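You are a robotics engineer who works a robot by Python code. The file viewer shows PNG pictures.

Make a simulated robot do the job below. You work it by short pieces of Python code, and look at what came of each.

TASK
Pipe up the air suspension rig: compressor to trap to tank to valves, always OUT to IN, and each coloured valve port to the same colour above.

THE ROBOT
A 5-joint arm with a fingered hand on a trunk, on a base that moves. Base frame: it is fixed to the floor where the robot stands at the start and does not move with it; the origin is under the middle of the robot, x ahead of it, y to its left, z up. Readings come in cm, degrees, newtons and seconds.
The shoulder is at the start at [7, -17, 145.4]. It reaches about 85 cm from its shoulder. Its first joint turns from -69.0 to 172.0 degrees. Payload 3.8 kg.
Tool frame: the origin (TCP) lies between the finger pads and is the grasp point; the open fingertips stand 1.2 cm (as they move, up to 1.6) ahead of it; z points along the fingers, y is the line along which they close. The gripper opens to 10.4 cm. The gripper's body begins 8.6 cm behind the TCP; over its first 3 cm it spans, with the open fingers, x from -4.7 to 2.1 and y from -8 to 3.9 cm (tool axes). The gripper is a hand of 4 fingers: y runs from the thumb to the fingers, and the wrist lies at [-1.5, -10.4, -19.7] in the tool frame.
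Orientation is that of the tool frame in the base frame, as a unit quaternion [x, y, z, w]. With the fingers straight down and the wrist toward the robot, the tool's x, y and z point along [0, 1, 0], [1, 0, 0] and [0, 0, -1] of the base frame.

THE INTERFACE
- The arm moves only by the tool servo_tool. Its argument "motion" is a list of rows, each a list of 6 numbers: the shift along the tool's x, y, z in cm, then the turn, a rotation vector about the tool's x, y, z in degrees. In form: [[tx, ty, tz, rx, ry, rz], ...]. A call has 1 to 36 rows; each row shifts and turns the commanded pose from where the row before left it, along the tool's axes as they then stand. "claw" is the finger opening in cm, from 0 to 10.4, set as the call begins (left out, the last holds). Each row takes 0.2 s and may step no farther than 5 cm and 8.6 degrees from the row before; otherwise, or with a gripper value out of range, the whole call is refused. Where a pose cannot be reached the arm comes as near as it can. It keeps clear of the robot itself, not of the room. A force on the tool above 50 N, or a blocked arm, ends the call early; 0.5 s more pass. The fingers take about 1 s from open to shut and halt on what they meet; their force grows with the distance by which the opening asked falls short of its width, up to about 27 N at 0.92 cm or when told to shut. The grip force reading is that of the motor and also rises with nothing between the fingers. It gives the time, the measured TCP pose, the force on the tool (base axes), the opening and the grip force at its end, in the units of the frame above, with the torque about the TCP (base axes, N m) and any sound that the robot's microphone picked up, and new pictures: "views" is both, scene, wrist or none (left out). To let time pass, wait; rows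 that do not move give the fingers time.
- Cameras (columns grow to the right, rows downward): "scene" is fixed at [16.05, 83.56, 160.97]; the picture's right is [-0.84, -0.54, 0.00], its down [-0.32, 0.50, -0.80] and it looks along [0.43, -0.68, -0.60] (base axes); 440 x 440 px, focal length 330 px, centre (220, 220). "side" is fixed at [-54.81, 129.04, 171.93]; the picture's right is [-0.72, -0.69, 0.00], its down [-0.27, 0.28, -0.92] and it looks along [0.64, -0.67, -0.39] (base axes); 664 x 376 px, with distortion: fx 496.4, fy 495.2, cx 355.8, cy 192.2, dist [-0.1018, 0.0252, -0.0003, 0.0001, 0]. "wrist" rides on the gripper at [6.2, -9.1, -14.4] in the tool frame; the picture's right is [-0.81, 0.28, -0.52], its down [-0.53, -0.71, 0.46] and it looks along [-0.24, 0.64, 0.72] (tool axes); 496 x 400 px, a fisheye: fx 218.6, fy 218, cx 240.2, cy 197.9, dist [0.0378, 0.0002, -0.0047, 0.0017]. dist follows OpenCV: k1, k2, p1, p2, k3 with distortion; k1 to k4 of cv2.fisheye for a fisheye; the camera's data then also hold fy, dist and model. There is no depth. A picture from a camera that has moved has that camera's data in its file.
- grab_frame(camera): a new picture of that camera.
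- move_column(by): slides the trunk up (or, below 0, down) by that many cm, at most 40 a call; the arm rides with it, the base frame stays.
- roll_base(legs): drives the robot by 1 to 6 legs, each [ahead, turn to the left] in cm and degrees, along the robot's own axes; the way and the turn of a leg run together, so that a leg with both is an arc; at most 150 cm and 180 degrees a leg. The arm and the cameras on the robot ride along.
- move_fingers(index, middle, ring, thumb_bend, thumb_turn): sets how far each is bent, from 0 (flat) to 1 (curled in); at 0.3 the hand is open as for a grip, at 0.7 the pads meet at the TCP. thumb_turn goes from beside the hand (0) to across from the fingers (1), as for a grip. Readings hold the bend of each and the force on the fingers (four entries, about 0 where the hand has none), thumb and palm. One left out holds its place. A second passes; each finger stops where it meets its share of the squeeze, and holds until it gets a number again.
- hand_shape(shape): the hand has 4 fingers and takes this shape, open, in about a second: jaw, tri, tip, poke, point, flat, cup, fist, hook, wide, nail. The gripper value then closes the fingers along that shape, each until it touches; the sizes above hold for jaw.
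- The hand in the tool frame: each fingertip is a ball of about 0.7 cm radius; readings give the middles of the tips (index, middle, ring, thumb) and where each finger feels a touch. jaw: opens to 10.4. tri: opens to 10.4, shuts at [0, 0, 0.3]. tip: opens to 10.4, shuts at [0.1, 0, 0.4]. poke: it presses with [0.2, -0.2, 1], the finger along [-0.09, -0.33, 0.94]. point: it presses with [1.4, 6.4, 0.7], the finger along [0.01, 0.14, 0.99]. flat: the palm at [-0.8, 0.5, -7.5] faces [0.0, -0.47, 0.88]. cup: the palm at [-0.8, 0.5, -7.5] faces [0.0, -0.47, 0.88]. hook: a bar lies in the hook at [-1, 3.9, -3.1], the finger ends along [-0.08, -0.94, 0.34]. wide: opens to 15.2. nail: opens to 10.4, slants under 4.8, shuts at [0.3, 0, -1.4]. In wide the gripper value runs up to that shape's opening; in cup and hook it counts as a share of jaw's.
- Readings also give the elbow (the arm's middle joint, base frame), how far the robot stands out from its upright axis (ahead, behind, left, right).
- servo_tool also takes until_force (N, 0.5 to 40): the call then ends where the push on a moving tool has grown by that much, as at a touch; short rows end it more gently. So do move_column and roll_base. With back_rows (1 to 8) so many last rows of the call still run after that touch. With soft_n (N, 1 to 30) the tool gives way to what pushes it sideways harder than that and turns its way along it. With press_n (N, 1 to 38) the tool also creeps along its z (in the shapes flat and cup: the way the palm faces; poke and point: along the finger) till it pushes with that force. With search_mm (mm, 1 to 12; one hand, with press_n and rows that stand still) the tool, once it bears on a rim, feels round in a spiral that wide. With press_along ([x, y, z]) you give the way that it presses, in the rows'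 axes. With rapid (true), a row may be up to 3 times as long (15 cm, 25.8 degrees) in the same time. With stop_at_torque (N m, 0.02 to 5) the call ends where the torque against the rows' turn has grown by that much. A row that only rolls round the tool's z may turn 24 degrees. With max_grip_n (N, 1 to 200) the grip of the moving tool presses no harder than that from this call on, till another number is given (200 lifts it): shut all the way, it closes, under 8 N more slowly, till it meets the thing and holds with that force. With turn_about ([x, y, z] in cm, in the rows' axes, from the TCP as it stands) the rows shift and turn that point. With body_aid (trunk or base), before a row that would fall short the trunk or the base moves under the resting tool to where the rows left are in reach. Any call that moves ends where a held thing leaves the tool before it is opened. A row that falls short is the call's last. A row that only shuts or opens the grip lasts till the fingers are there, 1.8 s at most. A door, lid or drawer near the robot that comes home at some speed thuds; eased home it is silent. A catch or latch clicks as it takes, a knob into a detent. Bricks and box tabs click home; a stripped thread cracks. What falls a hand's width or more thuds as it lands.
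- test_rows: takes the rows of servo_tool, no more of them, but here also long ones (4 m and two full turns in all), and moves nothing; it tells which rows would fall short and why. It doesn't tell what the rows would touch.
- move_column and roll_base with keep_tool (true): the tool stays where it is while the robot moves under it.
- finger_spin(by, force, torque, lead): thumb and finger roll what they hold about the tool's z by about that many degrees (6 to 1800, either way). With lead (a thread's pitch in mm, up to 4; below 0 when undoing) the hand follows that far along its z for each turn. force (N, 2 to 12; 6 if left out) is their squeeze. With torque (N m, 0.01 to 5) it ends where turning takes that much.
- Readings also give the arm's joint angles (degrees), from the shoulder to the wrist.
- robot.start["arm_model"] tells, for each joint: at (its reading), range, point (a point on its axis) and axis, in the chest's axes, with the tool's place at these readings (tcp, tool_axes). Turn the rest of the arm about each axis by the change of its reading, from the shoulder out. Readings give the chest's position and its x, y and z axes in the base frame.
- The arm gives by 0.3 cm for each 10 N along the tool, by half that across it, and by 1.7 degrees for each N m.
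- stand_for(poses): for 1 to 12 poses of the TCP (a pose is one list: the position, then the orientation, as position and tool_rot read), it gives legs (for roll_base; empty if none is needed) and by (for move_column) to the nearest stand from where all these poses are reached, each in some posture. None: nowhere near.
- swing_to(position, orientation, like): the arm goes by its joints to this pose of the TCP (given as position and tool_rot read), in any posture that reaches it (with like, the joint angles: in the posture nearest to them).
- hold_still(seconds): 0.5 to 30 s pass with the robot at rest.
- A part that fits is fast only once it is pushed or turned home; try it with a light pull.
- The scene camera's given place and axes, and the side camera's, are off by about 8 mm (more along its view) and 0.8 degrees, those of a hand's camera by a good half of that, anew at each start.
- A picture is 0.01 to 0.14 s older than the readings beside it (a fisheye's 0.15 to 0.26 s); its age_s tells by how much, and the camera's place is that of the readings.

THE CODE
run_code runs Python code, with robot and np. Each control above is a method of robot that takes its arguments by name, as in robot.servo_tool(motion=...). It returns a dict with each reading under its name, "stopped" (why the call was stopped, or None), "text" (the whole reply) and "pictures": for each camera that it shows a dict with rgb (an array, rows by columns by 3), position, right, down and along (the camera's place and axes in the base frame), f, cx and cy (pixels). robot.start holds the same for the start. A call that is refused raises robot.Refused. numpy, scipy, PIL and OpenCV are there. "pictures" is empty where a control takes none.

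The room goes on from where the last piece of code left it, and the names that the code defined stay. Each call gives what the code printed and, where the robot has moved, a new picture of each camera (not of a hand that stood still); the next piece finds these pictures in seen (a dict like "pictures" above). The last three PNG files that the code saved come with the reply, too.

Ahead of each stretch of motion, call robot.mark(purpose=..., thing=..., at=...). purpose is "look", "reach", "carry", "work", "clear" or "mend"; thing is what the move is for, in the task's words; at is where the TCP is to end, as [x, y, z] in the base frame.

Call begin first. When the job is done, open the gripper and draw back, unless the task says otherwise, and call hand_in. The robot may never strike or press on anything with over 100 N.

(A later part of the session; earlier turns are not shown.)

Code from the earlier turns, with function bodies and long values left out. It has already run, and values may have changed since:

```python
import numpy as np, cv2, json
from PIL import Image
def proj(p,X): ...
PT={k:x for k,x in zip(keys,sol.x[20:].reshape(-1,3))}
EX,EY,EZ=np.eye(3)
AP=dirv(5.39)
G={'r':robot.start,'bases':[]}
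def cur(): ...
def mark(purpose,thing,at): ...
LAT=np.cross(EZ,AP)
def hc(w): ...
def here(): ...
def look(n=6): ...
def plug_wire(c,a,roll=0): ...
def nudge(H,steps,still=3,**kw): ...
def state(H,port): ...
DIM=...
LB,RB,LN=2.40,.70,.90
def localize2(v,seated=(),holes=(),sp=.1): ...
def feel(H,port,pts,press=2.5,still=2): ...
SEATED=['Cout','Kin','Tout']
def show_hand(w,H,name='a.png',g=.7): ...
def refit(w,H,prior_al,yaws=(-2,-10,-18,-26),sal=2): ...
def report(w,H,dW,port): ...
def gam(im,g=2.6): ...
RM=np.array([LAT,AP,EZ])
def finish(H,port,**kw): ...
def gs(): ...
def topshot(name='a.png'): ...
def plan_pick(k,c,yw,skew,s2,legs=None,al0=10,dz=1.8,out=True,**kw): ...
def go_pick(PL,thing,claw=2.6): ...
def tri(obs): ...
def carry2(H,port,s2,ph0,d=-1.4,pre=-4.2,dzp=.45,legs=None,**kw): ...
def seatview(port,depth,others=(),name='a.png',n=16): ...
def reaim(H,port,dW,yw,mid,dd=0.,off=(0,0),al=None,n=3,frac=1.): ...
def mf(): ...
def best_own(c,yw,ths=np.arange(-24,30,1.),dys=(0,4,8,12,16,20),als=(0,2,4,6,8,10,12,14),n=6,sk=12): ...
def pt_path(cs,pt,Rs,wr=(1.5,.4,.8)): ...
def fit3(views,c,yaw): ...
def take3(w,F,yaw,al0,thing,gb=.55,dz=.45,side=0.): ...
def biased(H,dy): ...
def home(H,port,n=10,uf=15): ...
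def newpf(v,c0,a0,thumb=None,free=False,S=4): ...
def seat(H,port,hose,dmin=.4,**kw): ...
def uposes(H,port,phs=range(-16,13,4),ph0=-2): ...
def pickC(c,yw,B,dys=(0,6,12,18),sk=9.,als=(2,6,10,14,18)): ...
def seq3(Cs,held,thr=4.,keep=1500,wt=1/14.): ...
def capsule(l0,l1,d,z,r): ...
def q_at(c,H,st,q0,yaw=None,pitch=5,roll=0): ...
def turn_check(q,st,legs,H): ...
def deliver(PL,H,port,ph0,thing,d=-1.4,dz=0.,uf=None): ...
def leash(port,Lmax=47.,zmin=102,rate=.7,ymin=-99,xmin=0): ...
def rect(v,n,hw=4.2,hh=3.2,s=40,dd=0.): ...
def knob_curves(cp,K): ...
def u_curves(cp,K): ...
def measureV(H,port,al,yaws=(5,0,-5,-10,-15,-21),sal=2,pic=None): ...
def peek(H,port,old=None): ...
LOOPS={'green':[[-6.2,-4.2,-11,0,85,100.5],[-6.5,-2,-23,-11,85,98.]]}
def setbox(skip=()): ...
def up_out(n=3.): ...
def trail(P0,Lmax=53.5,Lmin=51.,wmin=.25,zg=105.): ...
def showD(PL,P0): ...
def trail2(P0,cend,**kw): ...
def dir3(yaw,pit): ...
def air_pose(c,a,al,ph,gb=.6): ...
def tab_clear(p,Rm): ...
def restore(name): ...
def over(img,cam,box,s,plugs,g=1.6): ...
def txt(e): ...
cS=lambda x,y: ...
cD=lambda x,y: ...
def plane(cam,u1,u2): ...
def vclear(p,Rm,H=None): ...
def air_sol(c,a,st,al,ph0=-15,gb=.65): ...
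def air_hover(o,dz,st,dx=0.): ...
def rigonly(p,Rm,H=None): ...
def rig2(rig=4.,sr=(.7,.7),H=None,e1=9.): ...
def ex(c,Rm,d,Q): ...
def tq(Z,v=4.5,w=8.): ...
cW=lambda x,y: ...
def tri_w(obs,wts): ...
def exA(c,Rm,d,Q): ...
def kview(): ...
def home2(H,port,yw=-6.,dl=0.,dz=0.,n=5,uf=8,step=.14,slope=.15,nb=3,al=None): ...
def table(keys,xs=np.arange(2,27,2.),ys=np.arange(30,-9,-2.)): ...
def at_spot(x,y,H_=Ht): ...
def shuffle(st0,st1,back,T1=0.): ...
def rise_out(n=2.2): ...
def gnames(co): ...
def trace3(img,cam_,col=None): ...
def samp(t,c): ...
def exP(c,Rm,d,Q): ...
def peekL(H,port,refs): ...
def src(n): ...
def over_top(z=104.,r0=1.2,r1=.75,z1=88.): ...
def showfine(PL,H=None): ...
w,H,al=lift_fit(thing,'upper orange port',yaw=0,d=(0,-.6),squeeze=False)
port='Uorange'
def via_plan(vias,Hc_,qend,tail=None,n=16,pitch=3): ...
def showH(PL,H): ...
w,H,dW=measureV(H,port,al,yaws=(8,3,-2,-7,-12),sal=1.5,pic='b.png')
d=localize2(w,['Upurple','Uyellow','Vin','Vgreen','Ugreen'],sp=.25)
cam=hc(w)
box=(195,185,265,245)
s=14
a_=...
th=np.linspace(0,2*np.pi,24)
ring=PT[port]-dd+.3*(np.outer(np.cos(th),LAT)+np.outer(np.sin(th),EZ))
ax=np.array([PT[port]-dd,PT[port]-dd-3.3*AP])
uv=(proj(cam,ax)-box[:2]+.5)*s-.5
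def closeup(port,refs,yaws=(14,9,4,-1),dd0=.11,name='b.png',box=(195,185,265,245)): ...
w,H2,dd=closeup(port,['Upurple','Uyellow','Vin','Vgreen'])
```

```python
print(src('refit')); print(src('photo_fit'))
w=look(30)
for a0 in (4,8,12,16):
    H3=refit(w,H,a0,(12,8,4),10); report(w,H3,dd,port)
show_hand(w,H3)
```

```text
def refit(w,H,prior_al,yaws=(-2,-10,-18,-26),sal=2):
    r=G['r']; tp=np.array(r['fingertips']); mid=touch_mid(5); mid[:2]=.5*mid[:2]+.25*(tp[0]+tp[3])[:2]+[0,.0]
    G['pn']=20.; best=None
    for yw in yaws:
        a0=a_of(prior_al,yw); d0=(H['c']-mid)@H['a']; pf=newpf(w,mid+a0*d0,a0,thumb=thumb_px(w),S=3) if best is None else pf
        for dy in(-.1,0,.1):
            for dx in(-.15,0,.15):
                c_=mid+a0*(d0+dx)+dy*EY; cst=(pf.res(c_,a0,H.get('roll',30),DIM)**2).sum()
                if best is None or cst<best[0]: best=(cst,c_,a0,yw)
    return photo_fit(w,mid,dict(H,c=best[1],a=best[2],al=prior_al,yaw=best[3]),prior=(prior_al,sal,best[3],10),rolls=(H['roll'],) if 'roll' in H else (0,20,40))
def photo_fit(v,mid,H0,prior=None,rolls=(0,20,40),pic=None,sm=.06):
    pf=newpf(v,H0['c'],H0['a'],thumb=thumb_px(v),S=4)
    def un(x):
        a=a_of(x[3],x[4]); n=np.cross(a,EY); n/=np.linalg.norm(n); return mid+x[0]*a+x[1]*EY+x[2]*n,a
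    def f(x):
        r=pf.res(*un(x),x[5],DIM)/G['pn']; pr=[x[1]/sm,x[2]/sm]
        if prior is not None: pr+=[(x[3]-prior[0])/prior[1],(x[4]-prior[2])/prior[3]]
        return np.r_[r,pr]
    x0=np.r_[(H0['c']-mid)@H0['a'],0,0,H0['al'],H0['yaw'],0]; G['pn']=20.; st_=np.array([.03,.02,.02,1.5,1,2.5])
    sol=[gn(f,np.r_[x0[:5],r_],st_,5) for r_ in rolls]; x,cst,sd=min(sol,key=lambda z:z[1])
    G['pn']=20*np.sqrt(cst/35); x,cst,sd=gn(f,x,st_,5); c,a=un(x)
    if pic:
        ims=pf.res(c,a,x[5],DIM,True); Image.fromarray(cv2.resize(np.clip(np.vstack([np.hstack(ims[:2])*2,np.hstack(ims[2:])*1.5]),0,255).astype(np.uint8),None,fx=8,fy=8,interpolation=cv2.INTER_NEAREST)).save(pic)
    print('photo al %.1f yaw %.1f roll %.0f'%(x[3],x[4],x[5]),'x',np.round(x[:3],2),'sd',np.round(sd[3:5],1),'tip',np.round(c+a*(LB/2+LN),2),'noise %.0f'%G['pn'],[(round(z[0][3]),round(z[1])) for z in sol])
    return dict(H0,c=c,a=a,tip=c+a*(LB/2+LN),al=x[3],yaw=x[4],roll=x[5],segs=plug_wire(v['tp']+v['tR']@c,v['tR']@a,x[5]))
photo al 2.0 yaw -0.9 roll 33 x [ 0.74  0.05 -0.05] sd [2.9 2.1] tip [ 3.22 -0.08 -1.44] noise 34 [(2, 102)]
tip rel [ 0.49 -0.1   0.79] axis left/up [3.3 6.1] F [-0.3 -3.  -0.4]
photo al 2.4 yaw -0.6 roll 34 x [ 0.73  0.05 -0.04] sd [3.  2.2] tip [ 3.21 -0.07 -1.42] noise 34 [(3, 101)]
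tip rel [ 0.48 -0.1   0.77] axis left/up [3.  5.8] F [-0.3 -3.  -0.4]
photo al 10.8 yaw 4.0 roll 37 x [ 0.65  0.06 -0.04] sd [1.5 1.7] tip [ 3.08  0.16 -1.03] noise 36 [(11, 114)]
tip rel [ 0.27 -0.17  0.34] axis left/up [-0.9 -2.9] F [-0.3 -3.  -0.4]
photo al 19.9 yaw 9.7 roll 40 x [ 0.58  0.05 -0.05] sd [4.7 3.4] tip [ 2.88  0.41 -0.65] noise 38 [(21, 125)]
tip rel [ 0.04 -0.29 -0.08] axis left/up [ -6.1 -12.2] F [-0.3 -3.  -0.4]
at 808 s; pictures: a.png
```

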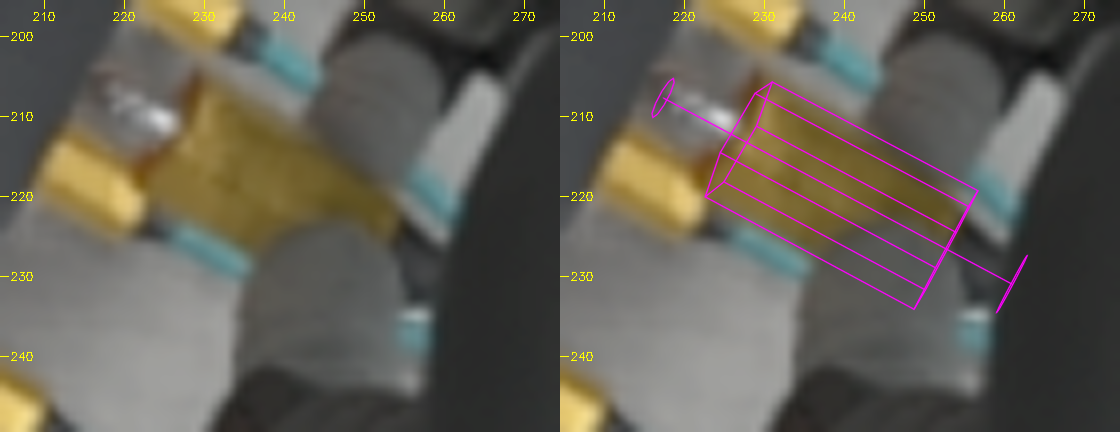

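```python
print(cur()[0],here()[0])
feel(H,port,[(.05,-.04),(.05,-.12),(.02,-.2),(-.02,-.28)],press=2.8,still=2)
print(cur()[0],here()[0],G['r']['wrist_torque'])
```

```text
[80.6  -7.57 98.95] [80.61 -7.53 98.86]
t 809.8 None | tip [ 0.15 -0.01 -0.01] F lat/in/up [-0.2 -2.   0.2] gf 27.3 w 0.52 [] [0.48, 0.52, -1.48] [0.37, -0.69, -1.66]
[]
[80.6  -7.55 98.46] [80.61 -7.54 98.49] [0.01, -0.08, -0.02]
at 810 s; pictures: scene, wrist, side
```

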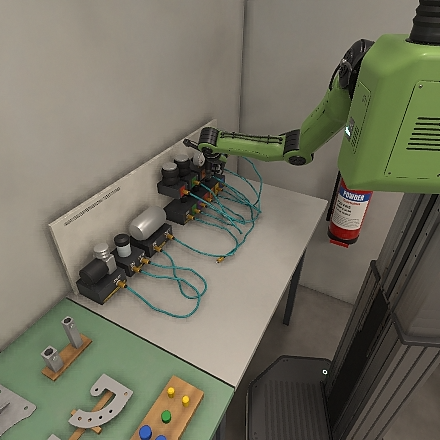

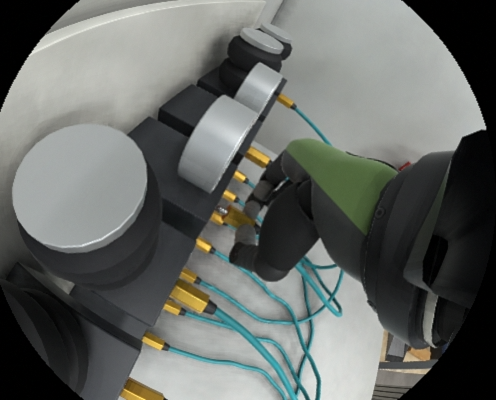

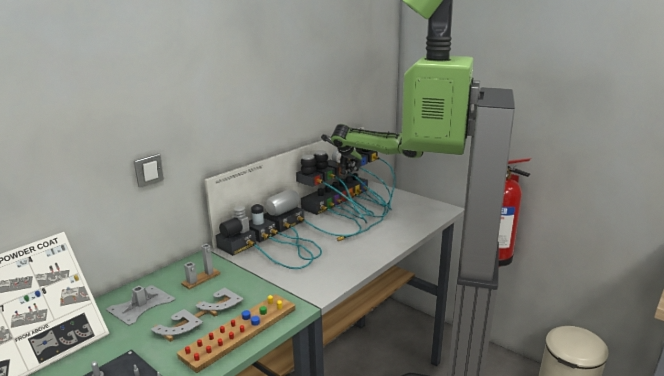

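```python
def closeup2(port,refs,dd0=.11,name='b.png',box=(200,190,262,240),g=1.9):
    w=look(24); d=localize2(w,refs,sp=.25); dd=d+dd0*AP
    cam=hc(w); s=16
    a_=cv2.resize(gam(w['rgb'][box[1]:box[3],box[0]:box[2]],g),None,fx=s,fy=s,interpolation=cv2.INTER_CUBIC).astype(np.uint8); b_=a_.copy()
    v=cam['position']-(PT[port]-dd); v/=np.linalg.norm(v); e=np.cross(AP,v); e/=np.linalg.norm(e)
    for k in(-1,0,1):
        ax=np.array([PT[port]-dd+.2*k*e,PT[port]-dd-(1 if k else 3.3)*AP+.2*k*e]); uv=(proj(cam,ax)-box[:2]+.5)*s-.5; cv2.polylines(a_,[np.round(uv).astype(np.int32)],False,(0,255,0),1)
    ax=np.array([PT[port]-dd+.5*e,PT[port]-dd-.5*e]); uv=(proj(cam,ax)-box[:2]+.5)*s-.5; cv2.polylines(a_,[np.round(uv).astype(np.int32)],False,(0,255,0),1)
    for sg in plug_wire(w['tp']+w['tR']@H['c'],w['tR']@H['a'],H['roll']):
        uv=(proj(cam,np.array(sg))-box[:2]+.5)*s-.5; cv2.polylines(b_,[np.round(uv).astype(np.int32)],False,(255,0,255),1)
    Image.fromarray(a_).save(name); Image.fromarray(b_).save('a.png'); report(w,H,dd,port); return w,dd
w,dd=closeup2(port,['Upurple','Uyellow','Vin','Vgreen']); print(LN,LB,DIM)
```

```text
hand shift [ 0.09 -0.    0.05] sd [0.03 0.25 0.05] [('Upurple', [0.67, -0.0, -0.75], [-0.03, 31.17, -0.6], 10), ('Uyellow', [0.43, -0.0, -0.9], [0.03, 18.57, -0.76], 3), ('Vin', [0.99, -0.0, 0.11], [-0.07, 35.35, 0.07], 37), ('Vgreen', [1.0, 0.0, -0.05], [-0.13, 31.99, 0.73], 75)]
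tip rel [0.15 0.04 0.12] axis left/up [-5.7 -0.4] F [-0.2 -2.   0.2]
0.9 2.4 {'LB': 2.4, 'RB': 0.7, 'LN': 0.9, 'RN': 0.2, 'sig': np.float64(0.6462528345490954), 'sgc': np.float64(1.3608873130290267)}
at 810 s; pictures: b.png, a.png
```

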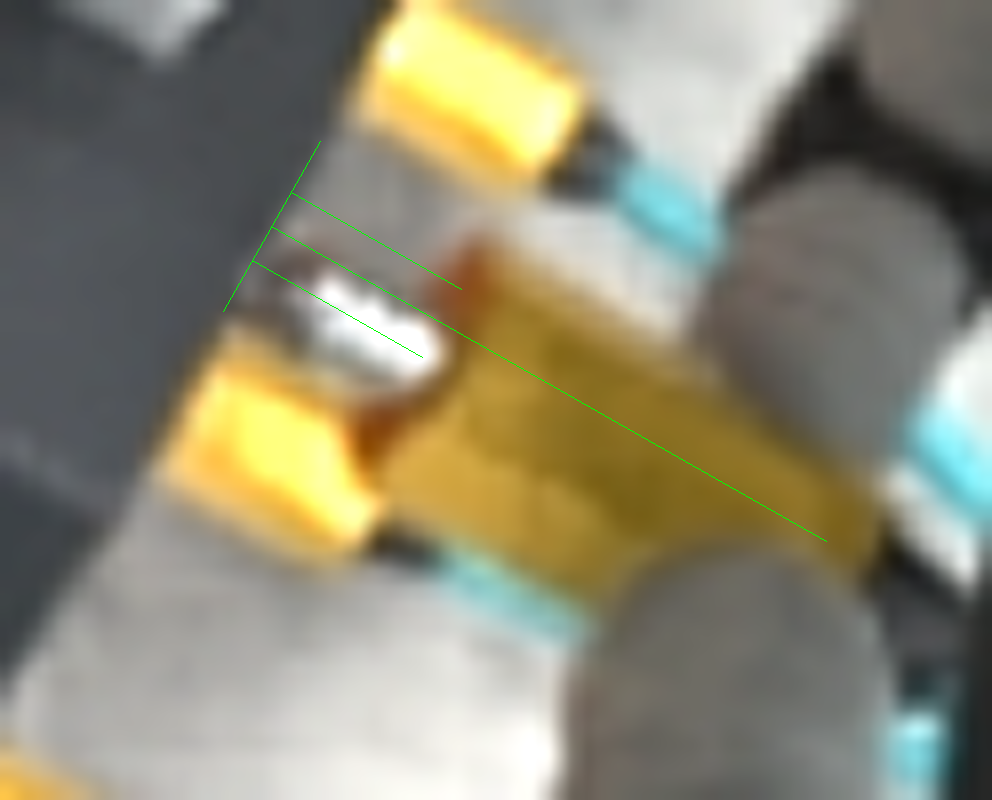

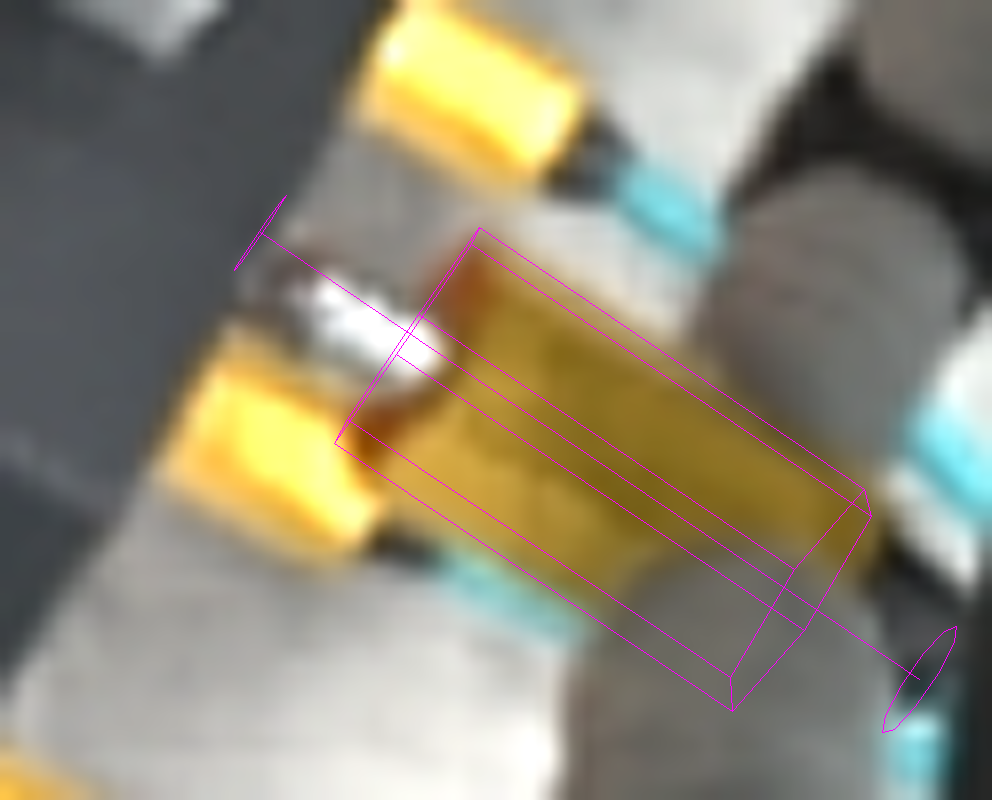

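```python
feel(H,port,[(-.08,0),(-.16,0),(-.22,-.04),(-.27,-.09),(-.32,-.14)],press=2.8,still=2)
print(cur()[0],here()[0],G['r']['wrist_torque'])
w,dd=closeup2(port,['Upurple','Uyellow','Vin','Vgreen'])
```

```text
t 811.7 None | tip [-0.1   0.02 -0.13] F lat/in/up [ 0.4 -2.9 -0.3] gf 26.7 w 0.52 [] [0.26, 0.52, -1.28] [0.32, -0.73, -1.56]
[]
[80.66 -7.77 98.36] [80.66 -7.79 98.36] [-0.02, -0.09, 0.01]
hand shift [ 0.1  -0.    0.02] sd [0.03 0.25 0.05] [('Upurple', [0.67, 0.0, -0.75], [-0.05, 31.26, -0.72], 12), ('Uyellow', [0.43, 0.0, -0.9], [-0.01, 18.35, -0.68], 4), ('Vin', [0.99, -0.0, 0.12], [-0.08, 35.95, 0.23], 39), ('Vgreen', [1.0, -0.0, -0.05], [-0.14, 32.26, 0.36], 80)]
tip rel [-0.1   0.03 -0.06] axis left/up [-5.7 -0.4] F [ 0.4 -2.9 -0.3]
at 812 s; pictures: scene, wrist, side, b.png, a.png
```

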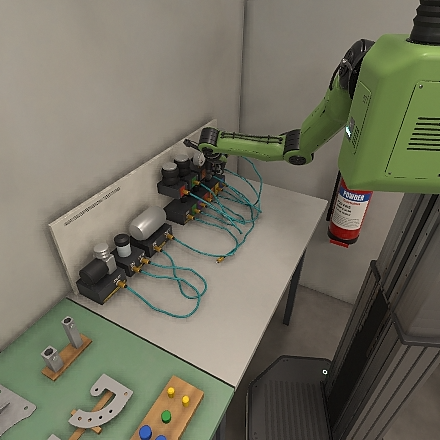

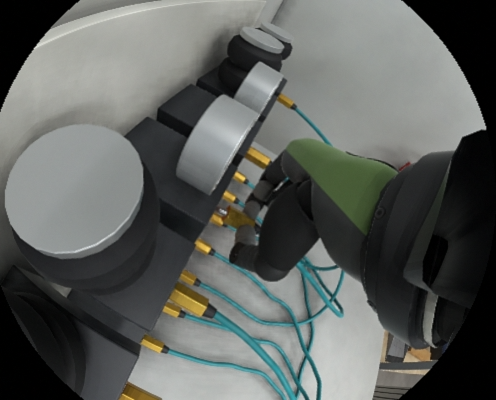

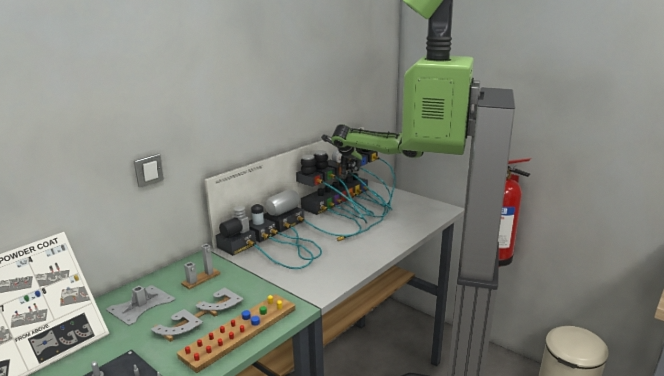

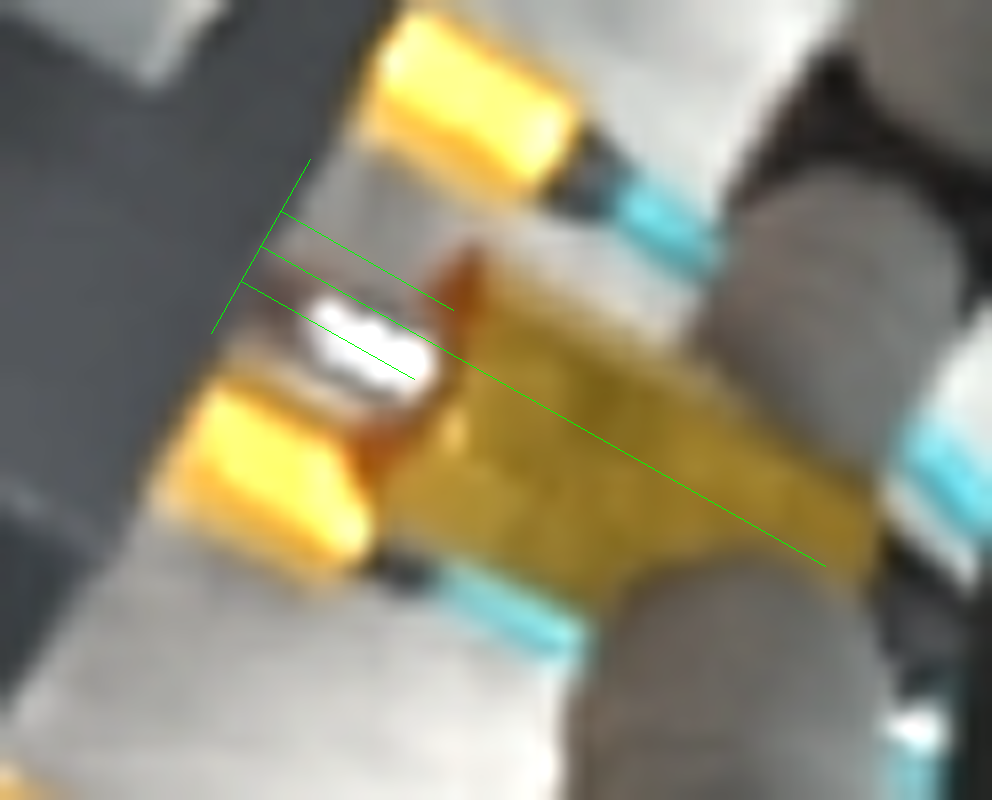

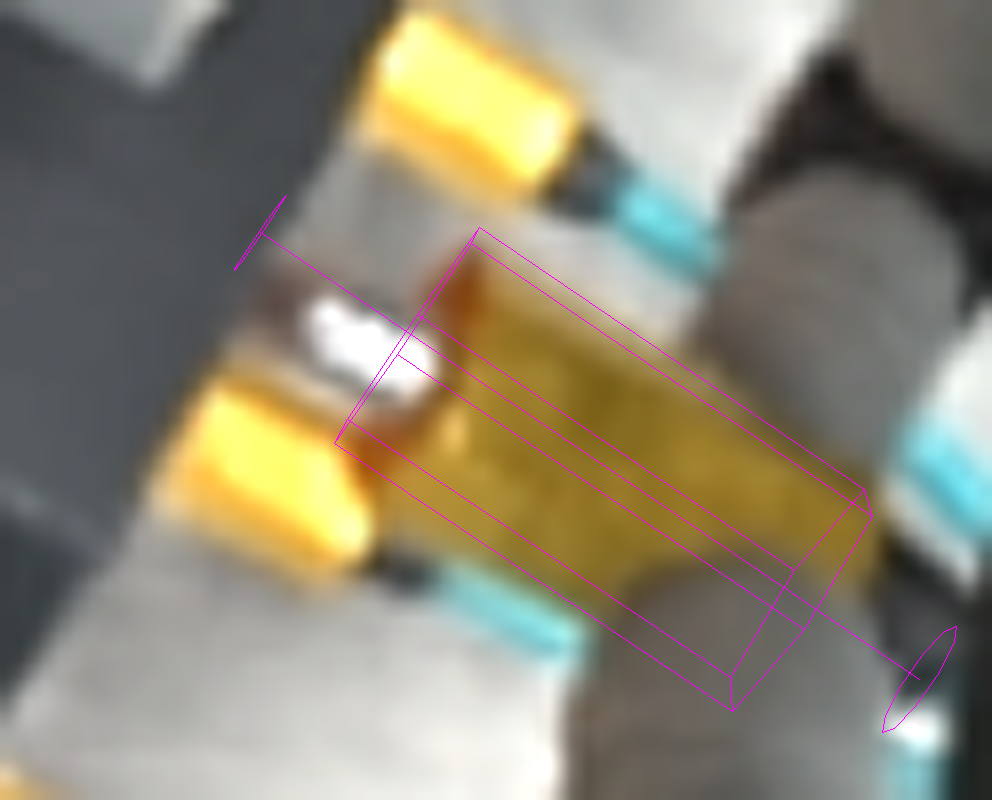

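```python
mark('work','feel the plug into '+port,here()[0]-.2*AP)
nudge(H,[(-.03,-.2,0),(-.14,-.28,0)],still=2); state(H,port)
w,dd=closeup2(port,['Upurple','Uyellow','Vin','Vgreen'])
```

```text
t 813.0 None | tip [-0.25 -0.1  -0.08] F lat/in/up [ 0.5  0.1 -0.2] gf 24.9 w 0.47 [] [0.34, 0.38, -1.44] [0.37, -0.79, -1.49]
hand shift [0.08 0.   0.06] sd [0.03 0.25 0.05] [('Upurple', [0.67, 0.0, -0.75], [0.04, 42.38, -0.63], 33), ('Uyellow', [0.43, 0.0, -0.9], [-0.0, 23.58, -0.54], 3), ('Vin', [0.99, -0.0, 0.13], [-0.09, 36.44, 0.71], 15), ('Vgreen', [1.0, 0.0, -0.04], [-0.11, 35.29, 0.99], 63)]
tip rel [-0.28 -0.03  0.01] axis left/up [-5.8 -0.3] F [ 0.5  0.1 -0.2]
at 813 s; pictures: scene, wrist, side, b.png, a.png
```

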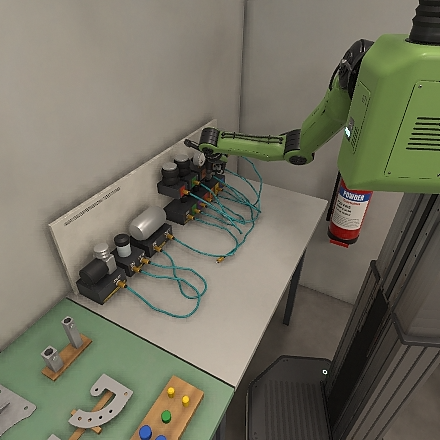

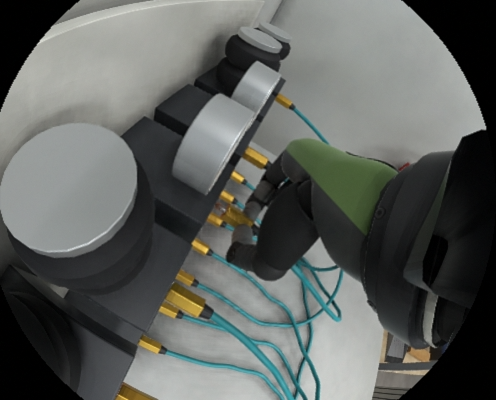

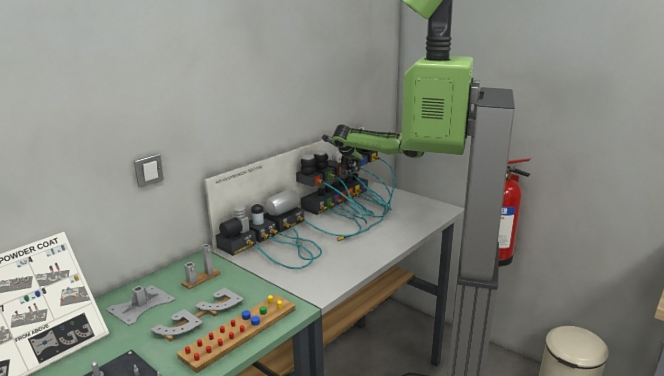

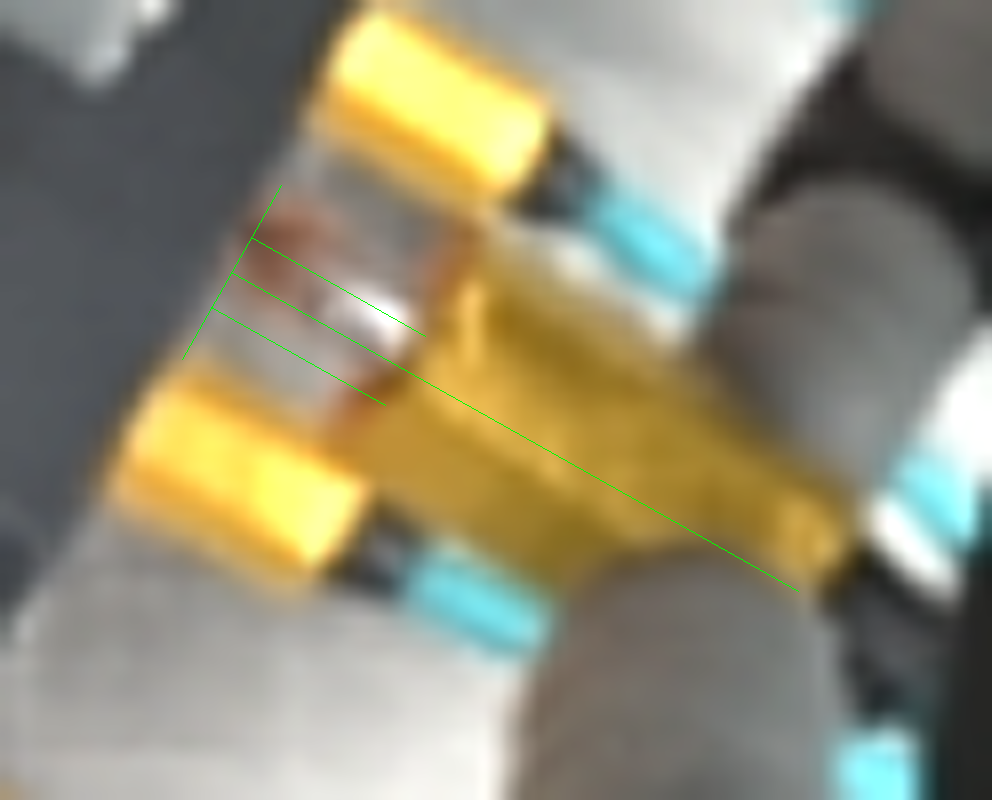

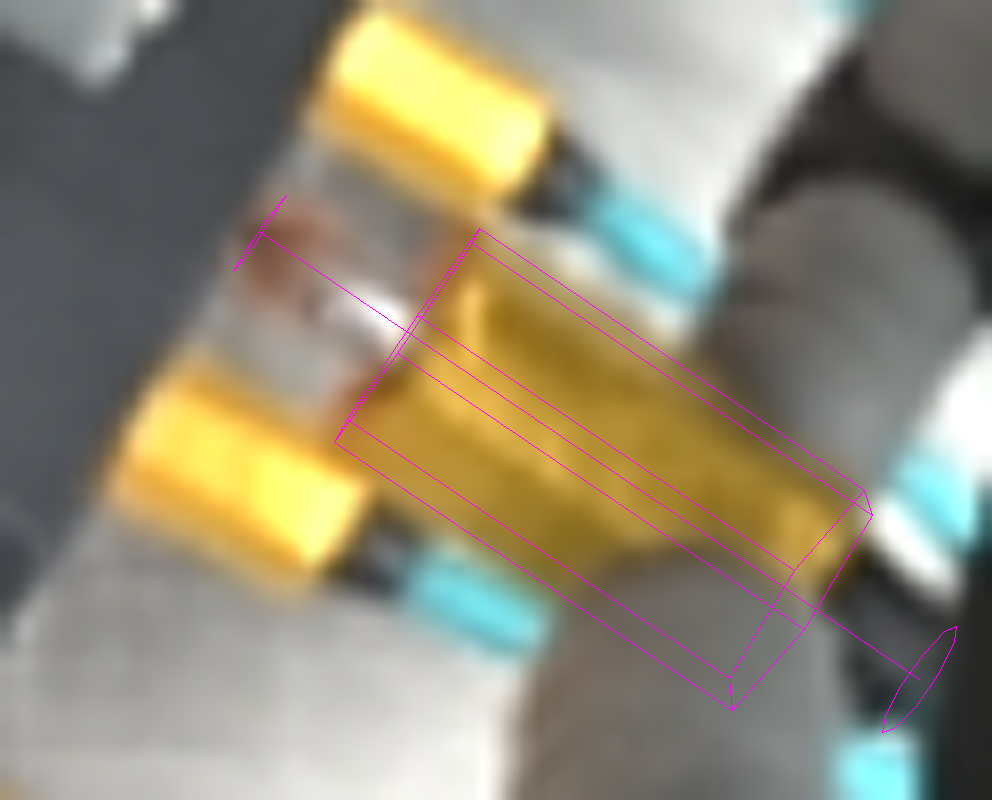

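```python
feel(H,port,[(.03,-.02),(.06,-.03),(.09,-.03),(.12,-.03),(.15,-.03),(.18,-.03)],press=2.8,still=3)
w,dd=closeup2(port,['Upurple','Uyellow','Vin','Vgreen'])
```

```text
t 815.0 None | tip [-0.22  0.01 -0.04] F lat/in/up [-1.  -2.2 -0.7] gf 26.5 w 0.48 [] [0.42, 0.48, -1.33] [0.22, -0.73, -1.55]
[]
hand shift [ 0.07  0.   -0.03] sd [0.03 0.25 0.05] [('Upurple', [0.67, 0.0, -0.74], [-0.07, 31.39, -0.68], 12), ('Uyellow', [0.43, 0.0, -0.9], [-0.05, 18.35, -0.67], 3), ('Vin', [0.99, 0.0, 0.12], [-0.04, 37.06, -0.35], 44), ('Vgreen', [1.0, 0.0, -0.04], [-0.11, 31.88, 0.77], 76)]
tip rel [-0.22  0.06 -0.06] axis left/up [-5.9 -0.4] F [-1.  -2.2 -0.7]
at 815 s; pictures: scene, wrist, side, b.png, a.png
```

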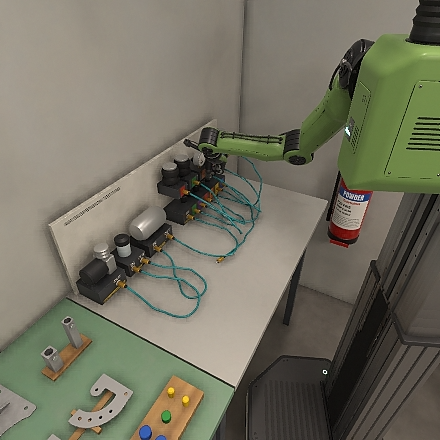

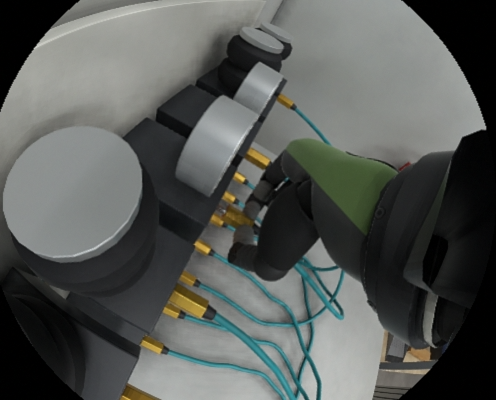

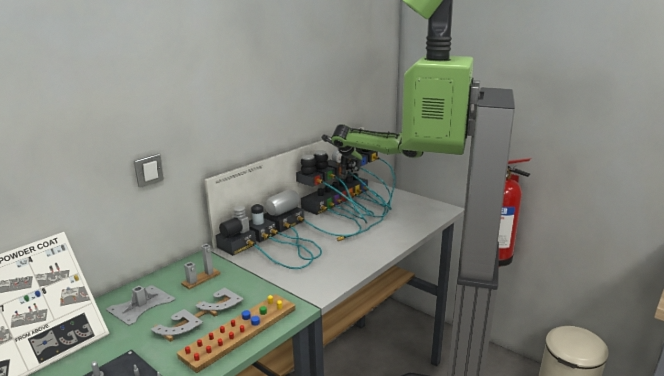

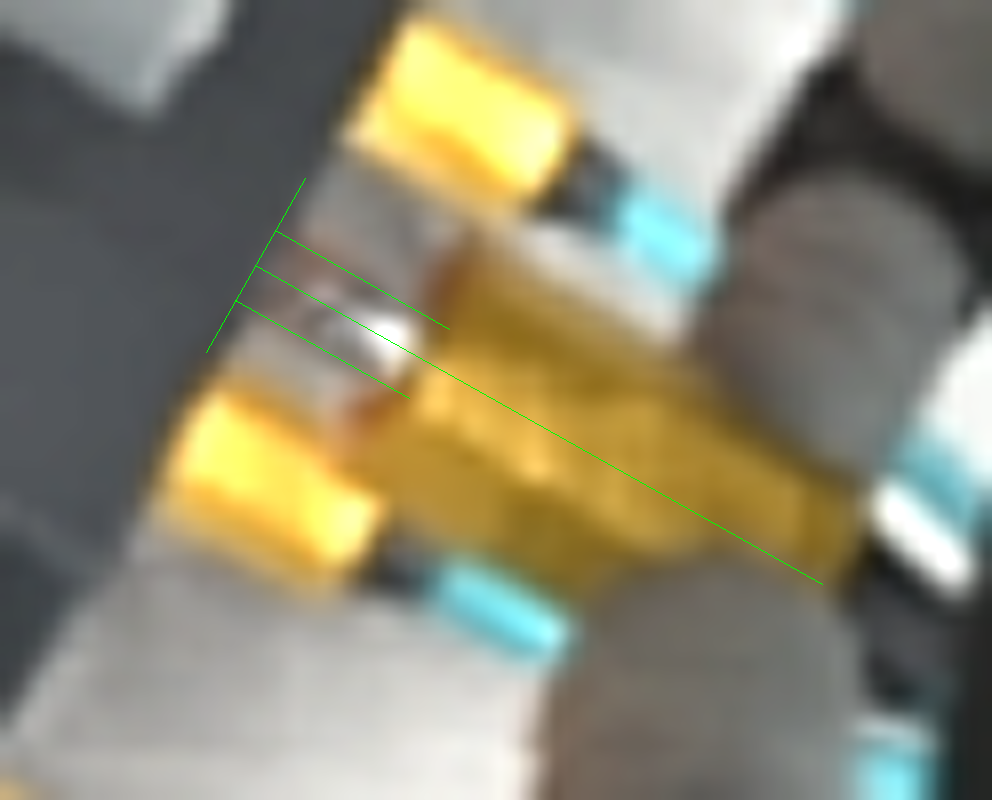

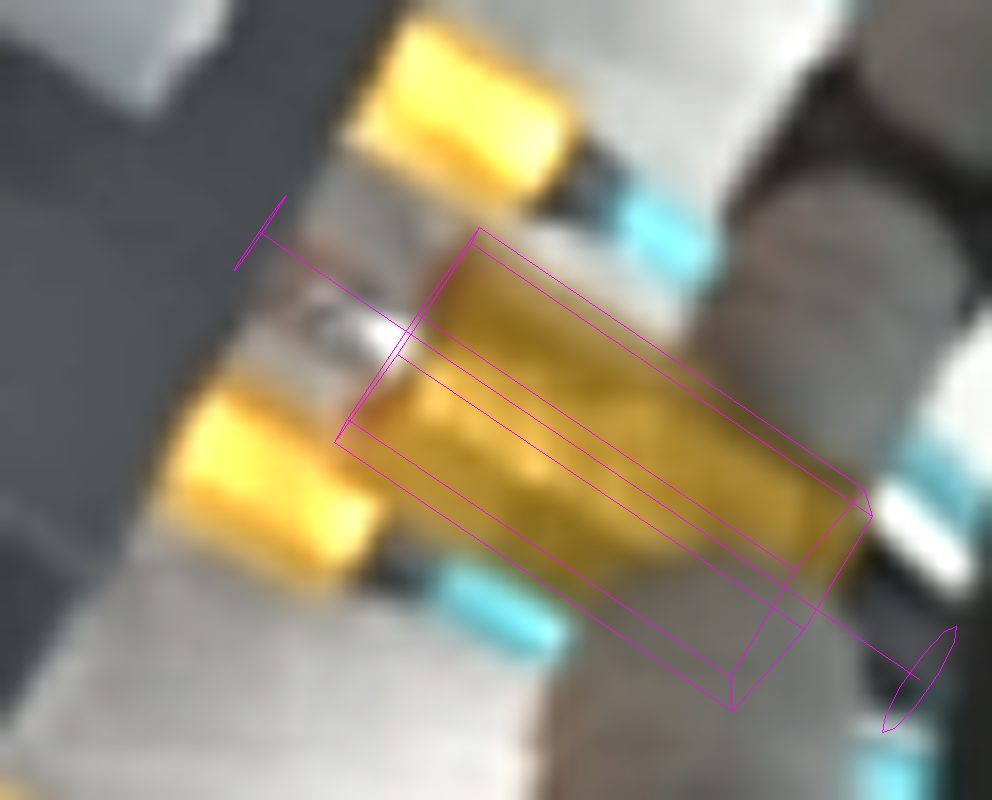

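```python
ok=home2(H,port,yw=-3,dl=-.06,dz=-.03,n=5,uf=5,slope=.05)
print(ok, G['r']['stopped'])
w,dd=closeup2(port,['Upurple','Uyellow','Vin','Vgreen'])
```

```text
in-hand yaw of the axis 2.8 -> -3.0 rig 1.76 (pt 2) table 14.11 (pt 0)
t 816.6 None | tip [-0.49  0.33 -0.27] F lat/in/up [-0.7 -6.6 -0.9] gf 27.2 w 0.48 [] [0.29, 0.48, -1.44] [0.21, -0.72, -1.61]
[0.01, -0.07, 0.0] []
False None
hand shift [0.12 0.   0.15] sd [0.03 0.25 0.05] [('Upurple', [0.68, 0.0, -0.73], [0.04, 29.99, -0.83], 211), ('Uyellow', [0.44, -0.0, -0.9], [0.12, 16.49, 0.47], 74), ('Vin', [0.99, 0.0, 0.15], [0.09, 49.46, 0.14], 44), ('Vgreen', [1.0, 0.0, -0.02], [-0.37, 5.26, -0.06], 13)]
tip rel [-0.47  0.36 -0.06] axis left/up [-11.3  -0.9] F [-0.7 -6.6 -0.9]
at 817 s; pictures: scene, wrist, side, b.png, a.png
```

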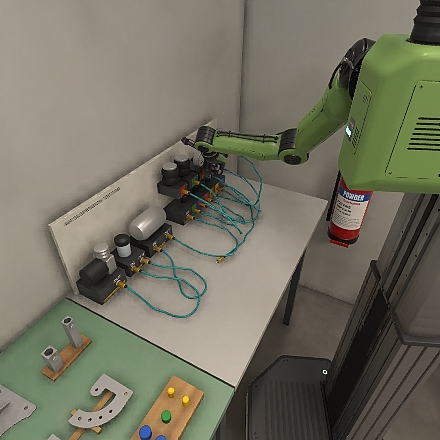

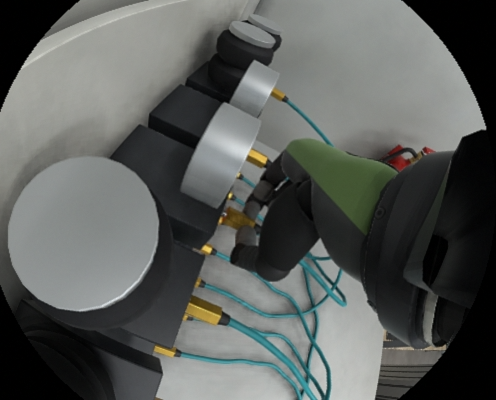

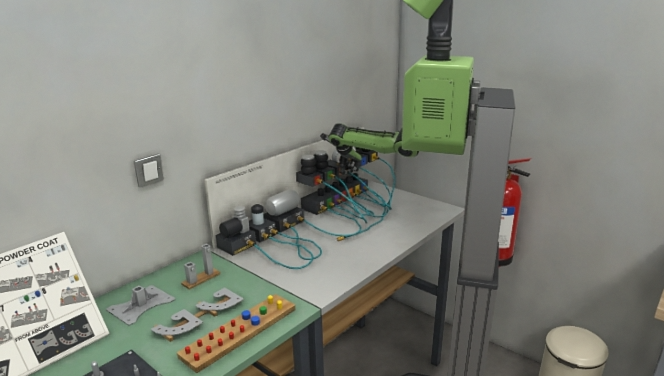

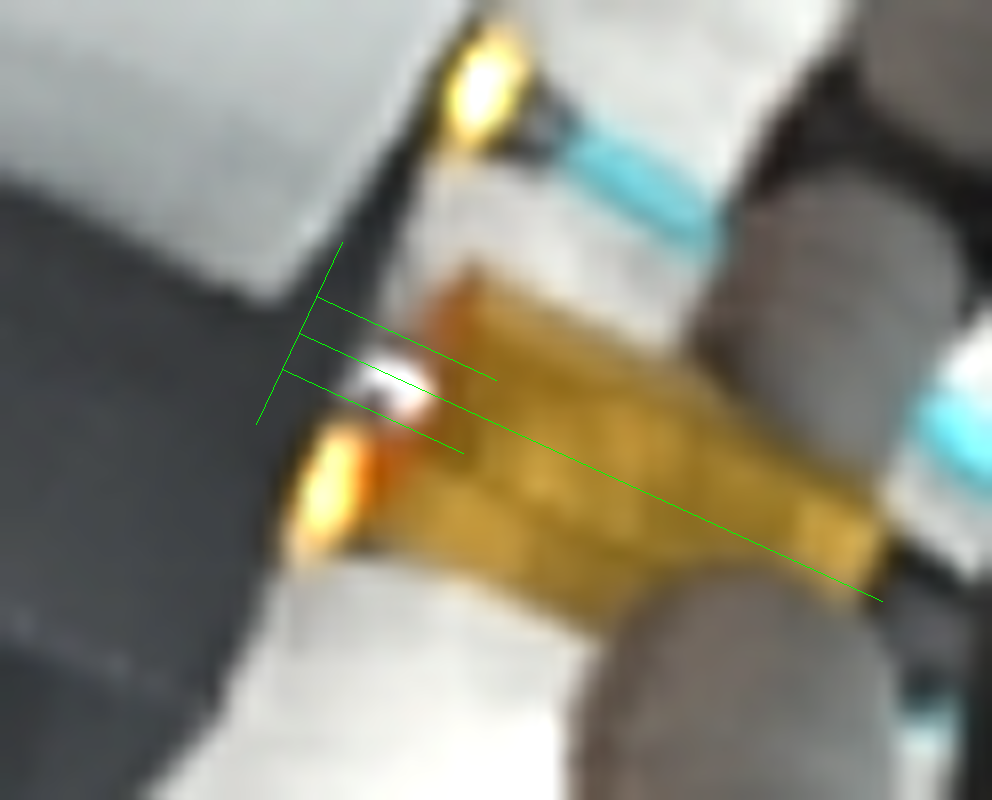

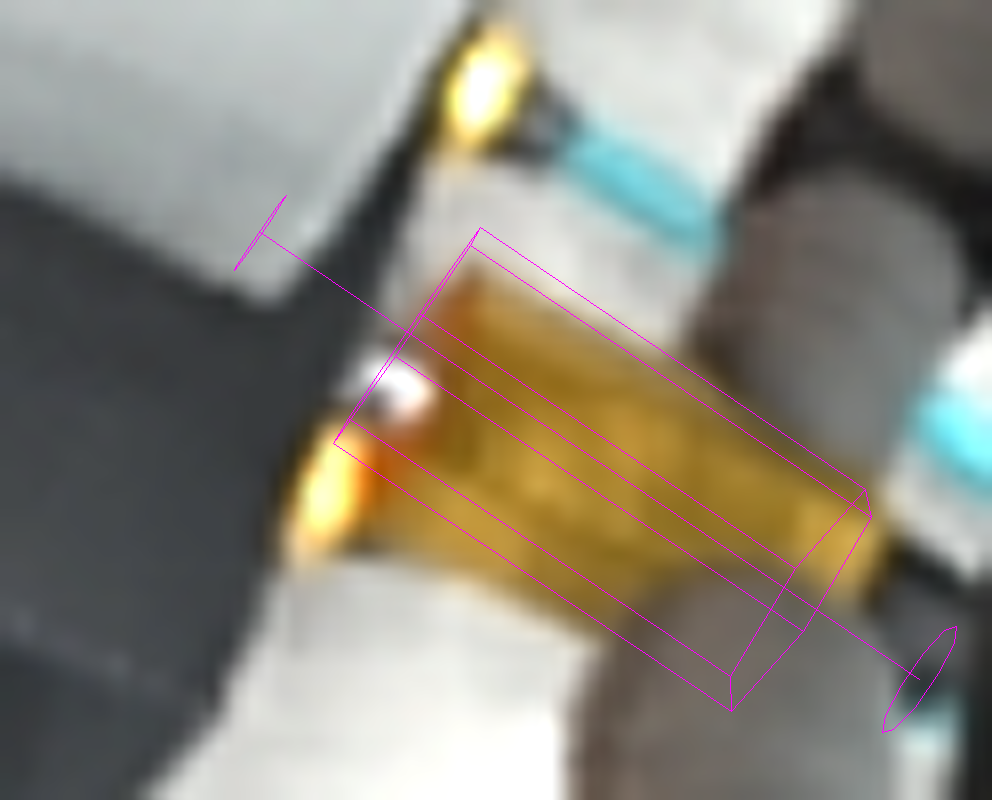

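```python
ok=home2(H,port,yw=-6,dl=-.02,dz=-.03,n=10,uf=8,step=.13,slope=.06)
print(ok, G['r']['stopped'])
```

```text
in-hand yaw of the axis -2.8 -> -6.0 rig 0.62 (pt 2) table 13.93 (pt 0)
t 819.5 stopped in row 12: the force on the tool changed by as much as was asked; the commanded pose now lies on the row's line, as far along as the tool got | tip [-0.61  1.06 -0.28] F lat/in/up [-0.8 -8.4  1.3] gf 26.8 w 0.56 ['heard: snap'] [0.34, 0.53, -1.38] [0.19, -0.66, -1.61]
[0.01, -0.15, 0.0] ["stopped in row 12: the force on the tool changed by as much as was asked; the commanded pose now lies on the row's line, as far along as the tool got"]
True stopped in row 12: the force on the tool changed by as much as was asked; the commanded pose now lies on the row's line, as far along as the tool got
at 819 s; pictures: scene, wrist, side
```

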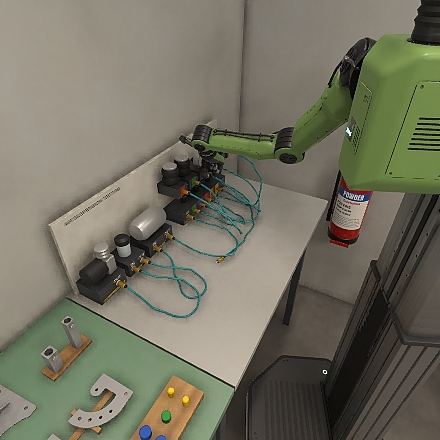

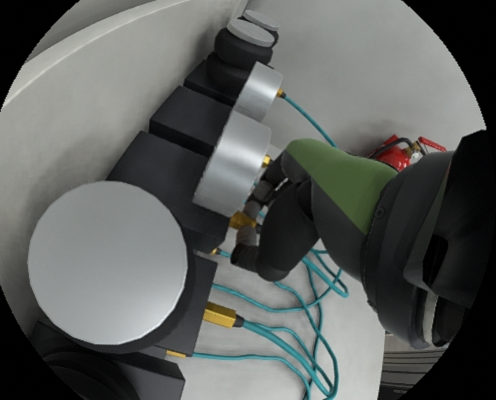

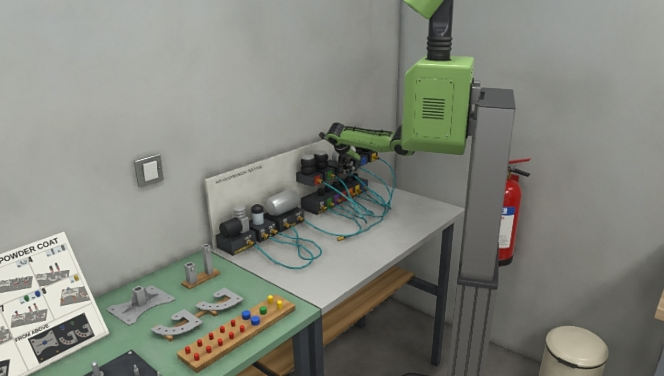

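```python
print(finish(H,port,claw=2.3,back=1.3,up=.8)); print(SEATED)
LOOPS['orange']=[[-14.5,-10.5,-12,0,97,100.6],[-19,-8,-25,-12,85,99.3]]
sc=topshot()
```

```text
t 820.9 None | tip [-0.5   0.65 -0.16] F lat/in/up [1.7 5.2 1. ] gf 26.6 w 0.5 [] [0.44, 0.48, -1.43] [0.46, -0.86, -1.6]
t 824.1 stop None p [79.8  -8.   99.21] F [-0.7, 0.4, 0.8] T [-0.01, 0.0, 0.02] w 2.23 gf 0.1 q [  13.8   34.4   78.3 -100.3  111.3] st [ 17.13  15.91  28.54 146.18] fkerr [ 0.06 -0.07  0.03] [ 0.1  -0.18  0.01]
   > joints allow a turn about the tool's z of: [10.0, -20.0]
True
['Cout', 'Kin', 'Tout', 'Tin', 'Vblue', 'Vyellow', 'Vorange', 'Vred', 'Vpurple', 'Vgreen', 'Ugreen', 'Vin', 'Kout', 'Ured', 'Uyellow', 'Upurple', 'Uorange']
[(60.36, 16.6, 3.1), (34.78, -21.2, 9.1)]
at 824 s; pictures: scene, wrist, side, a.png
```

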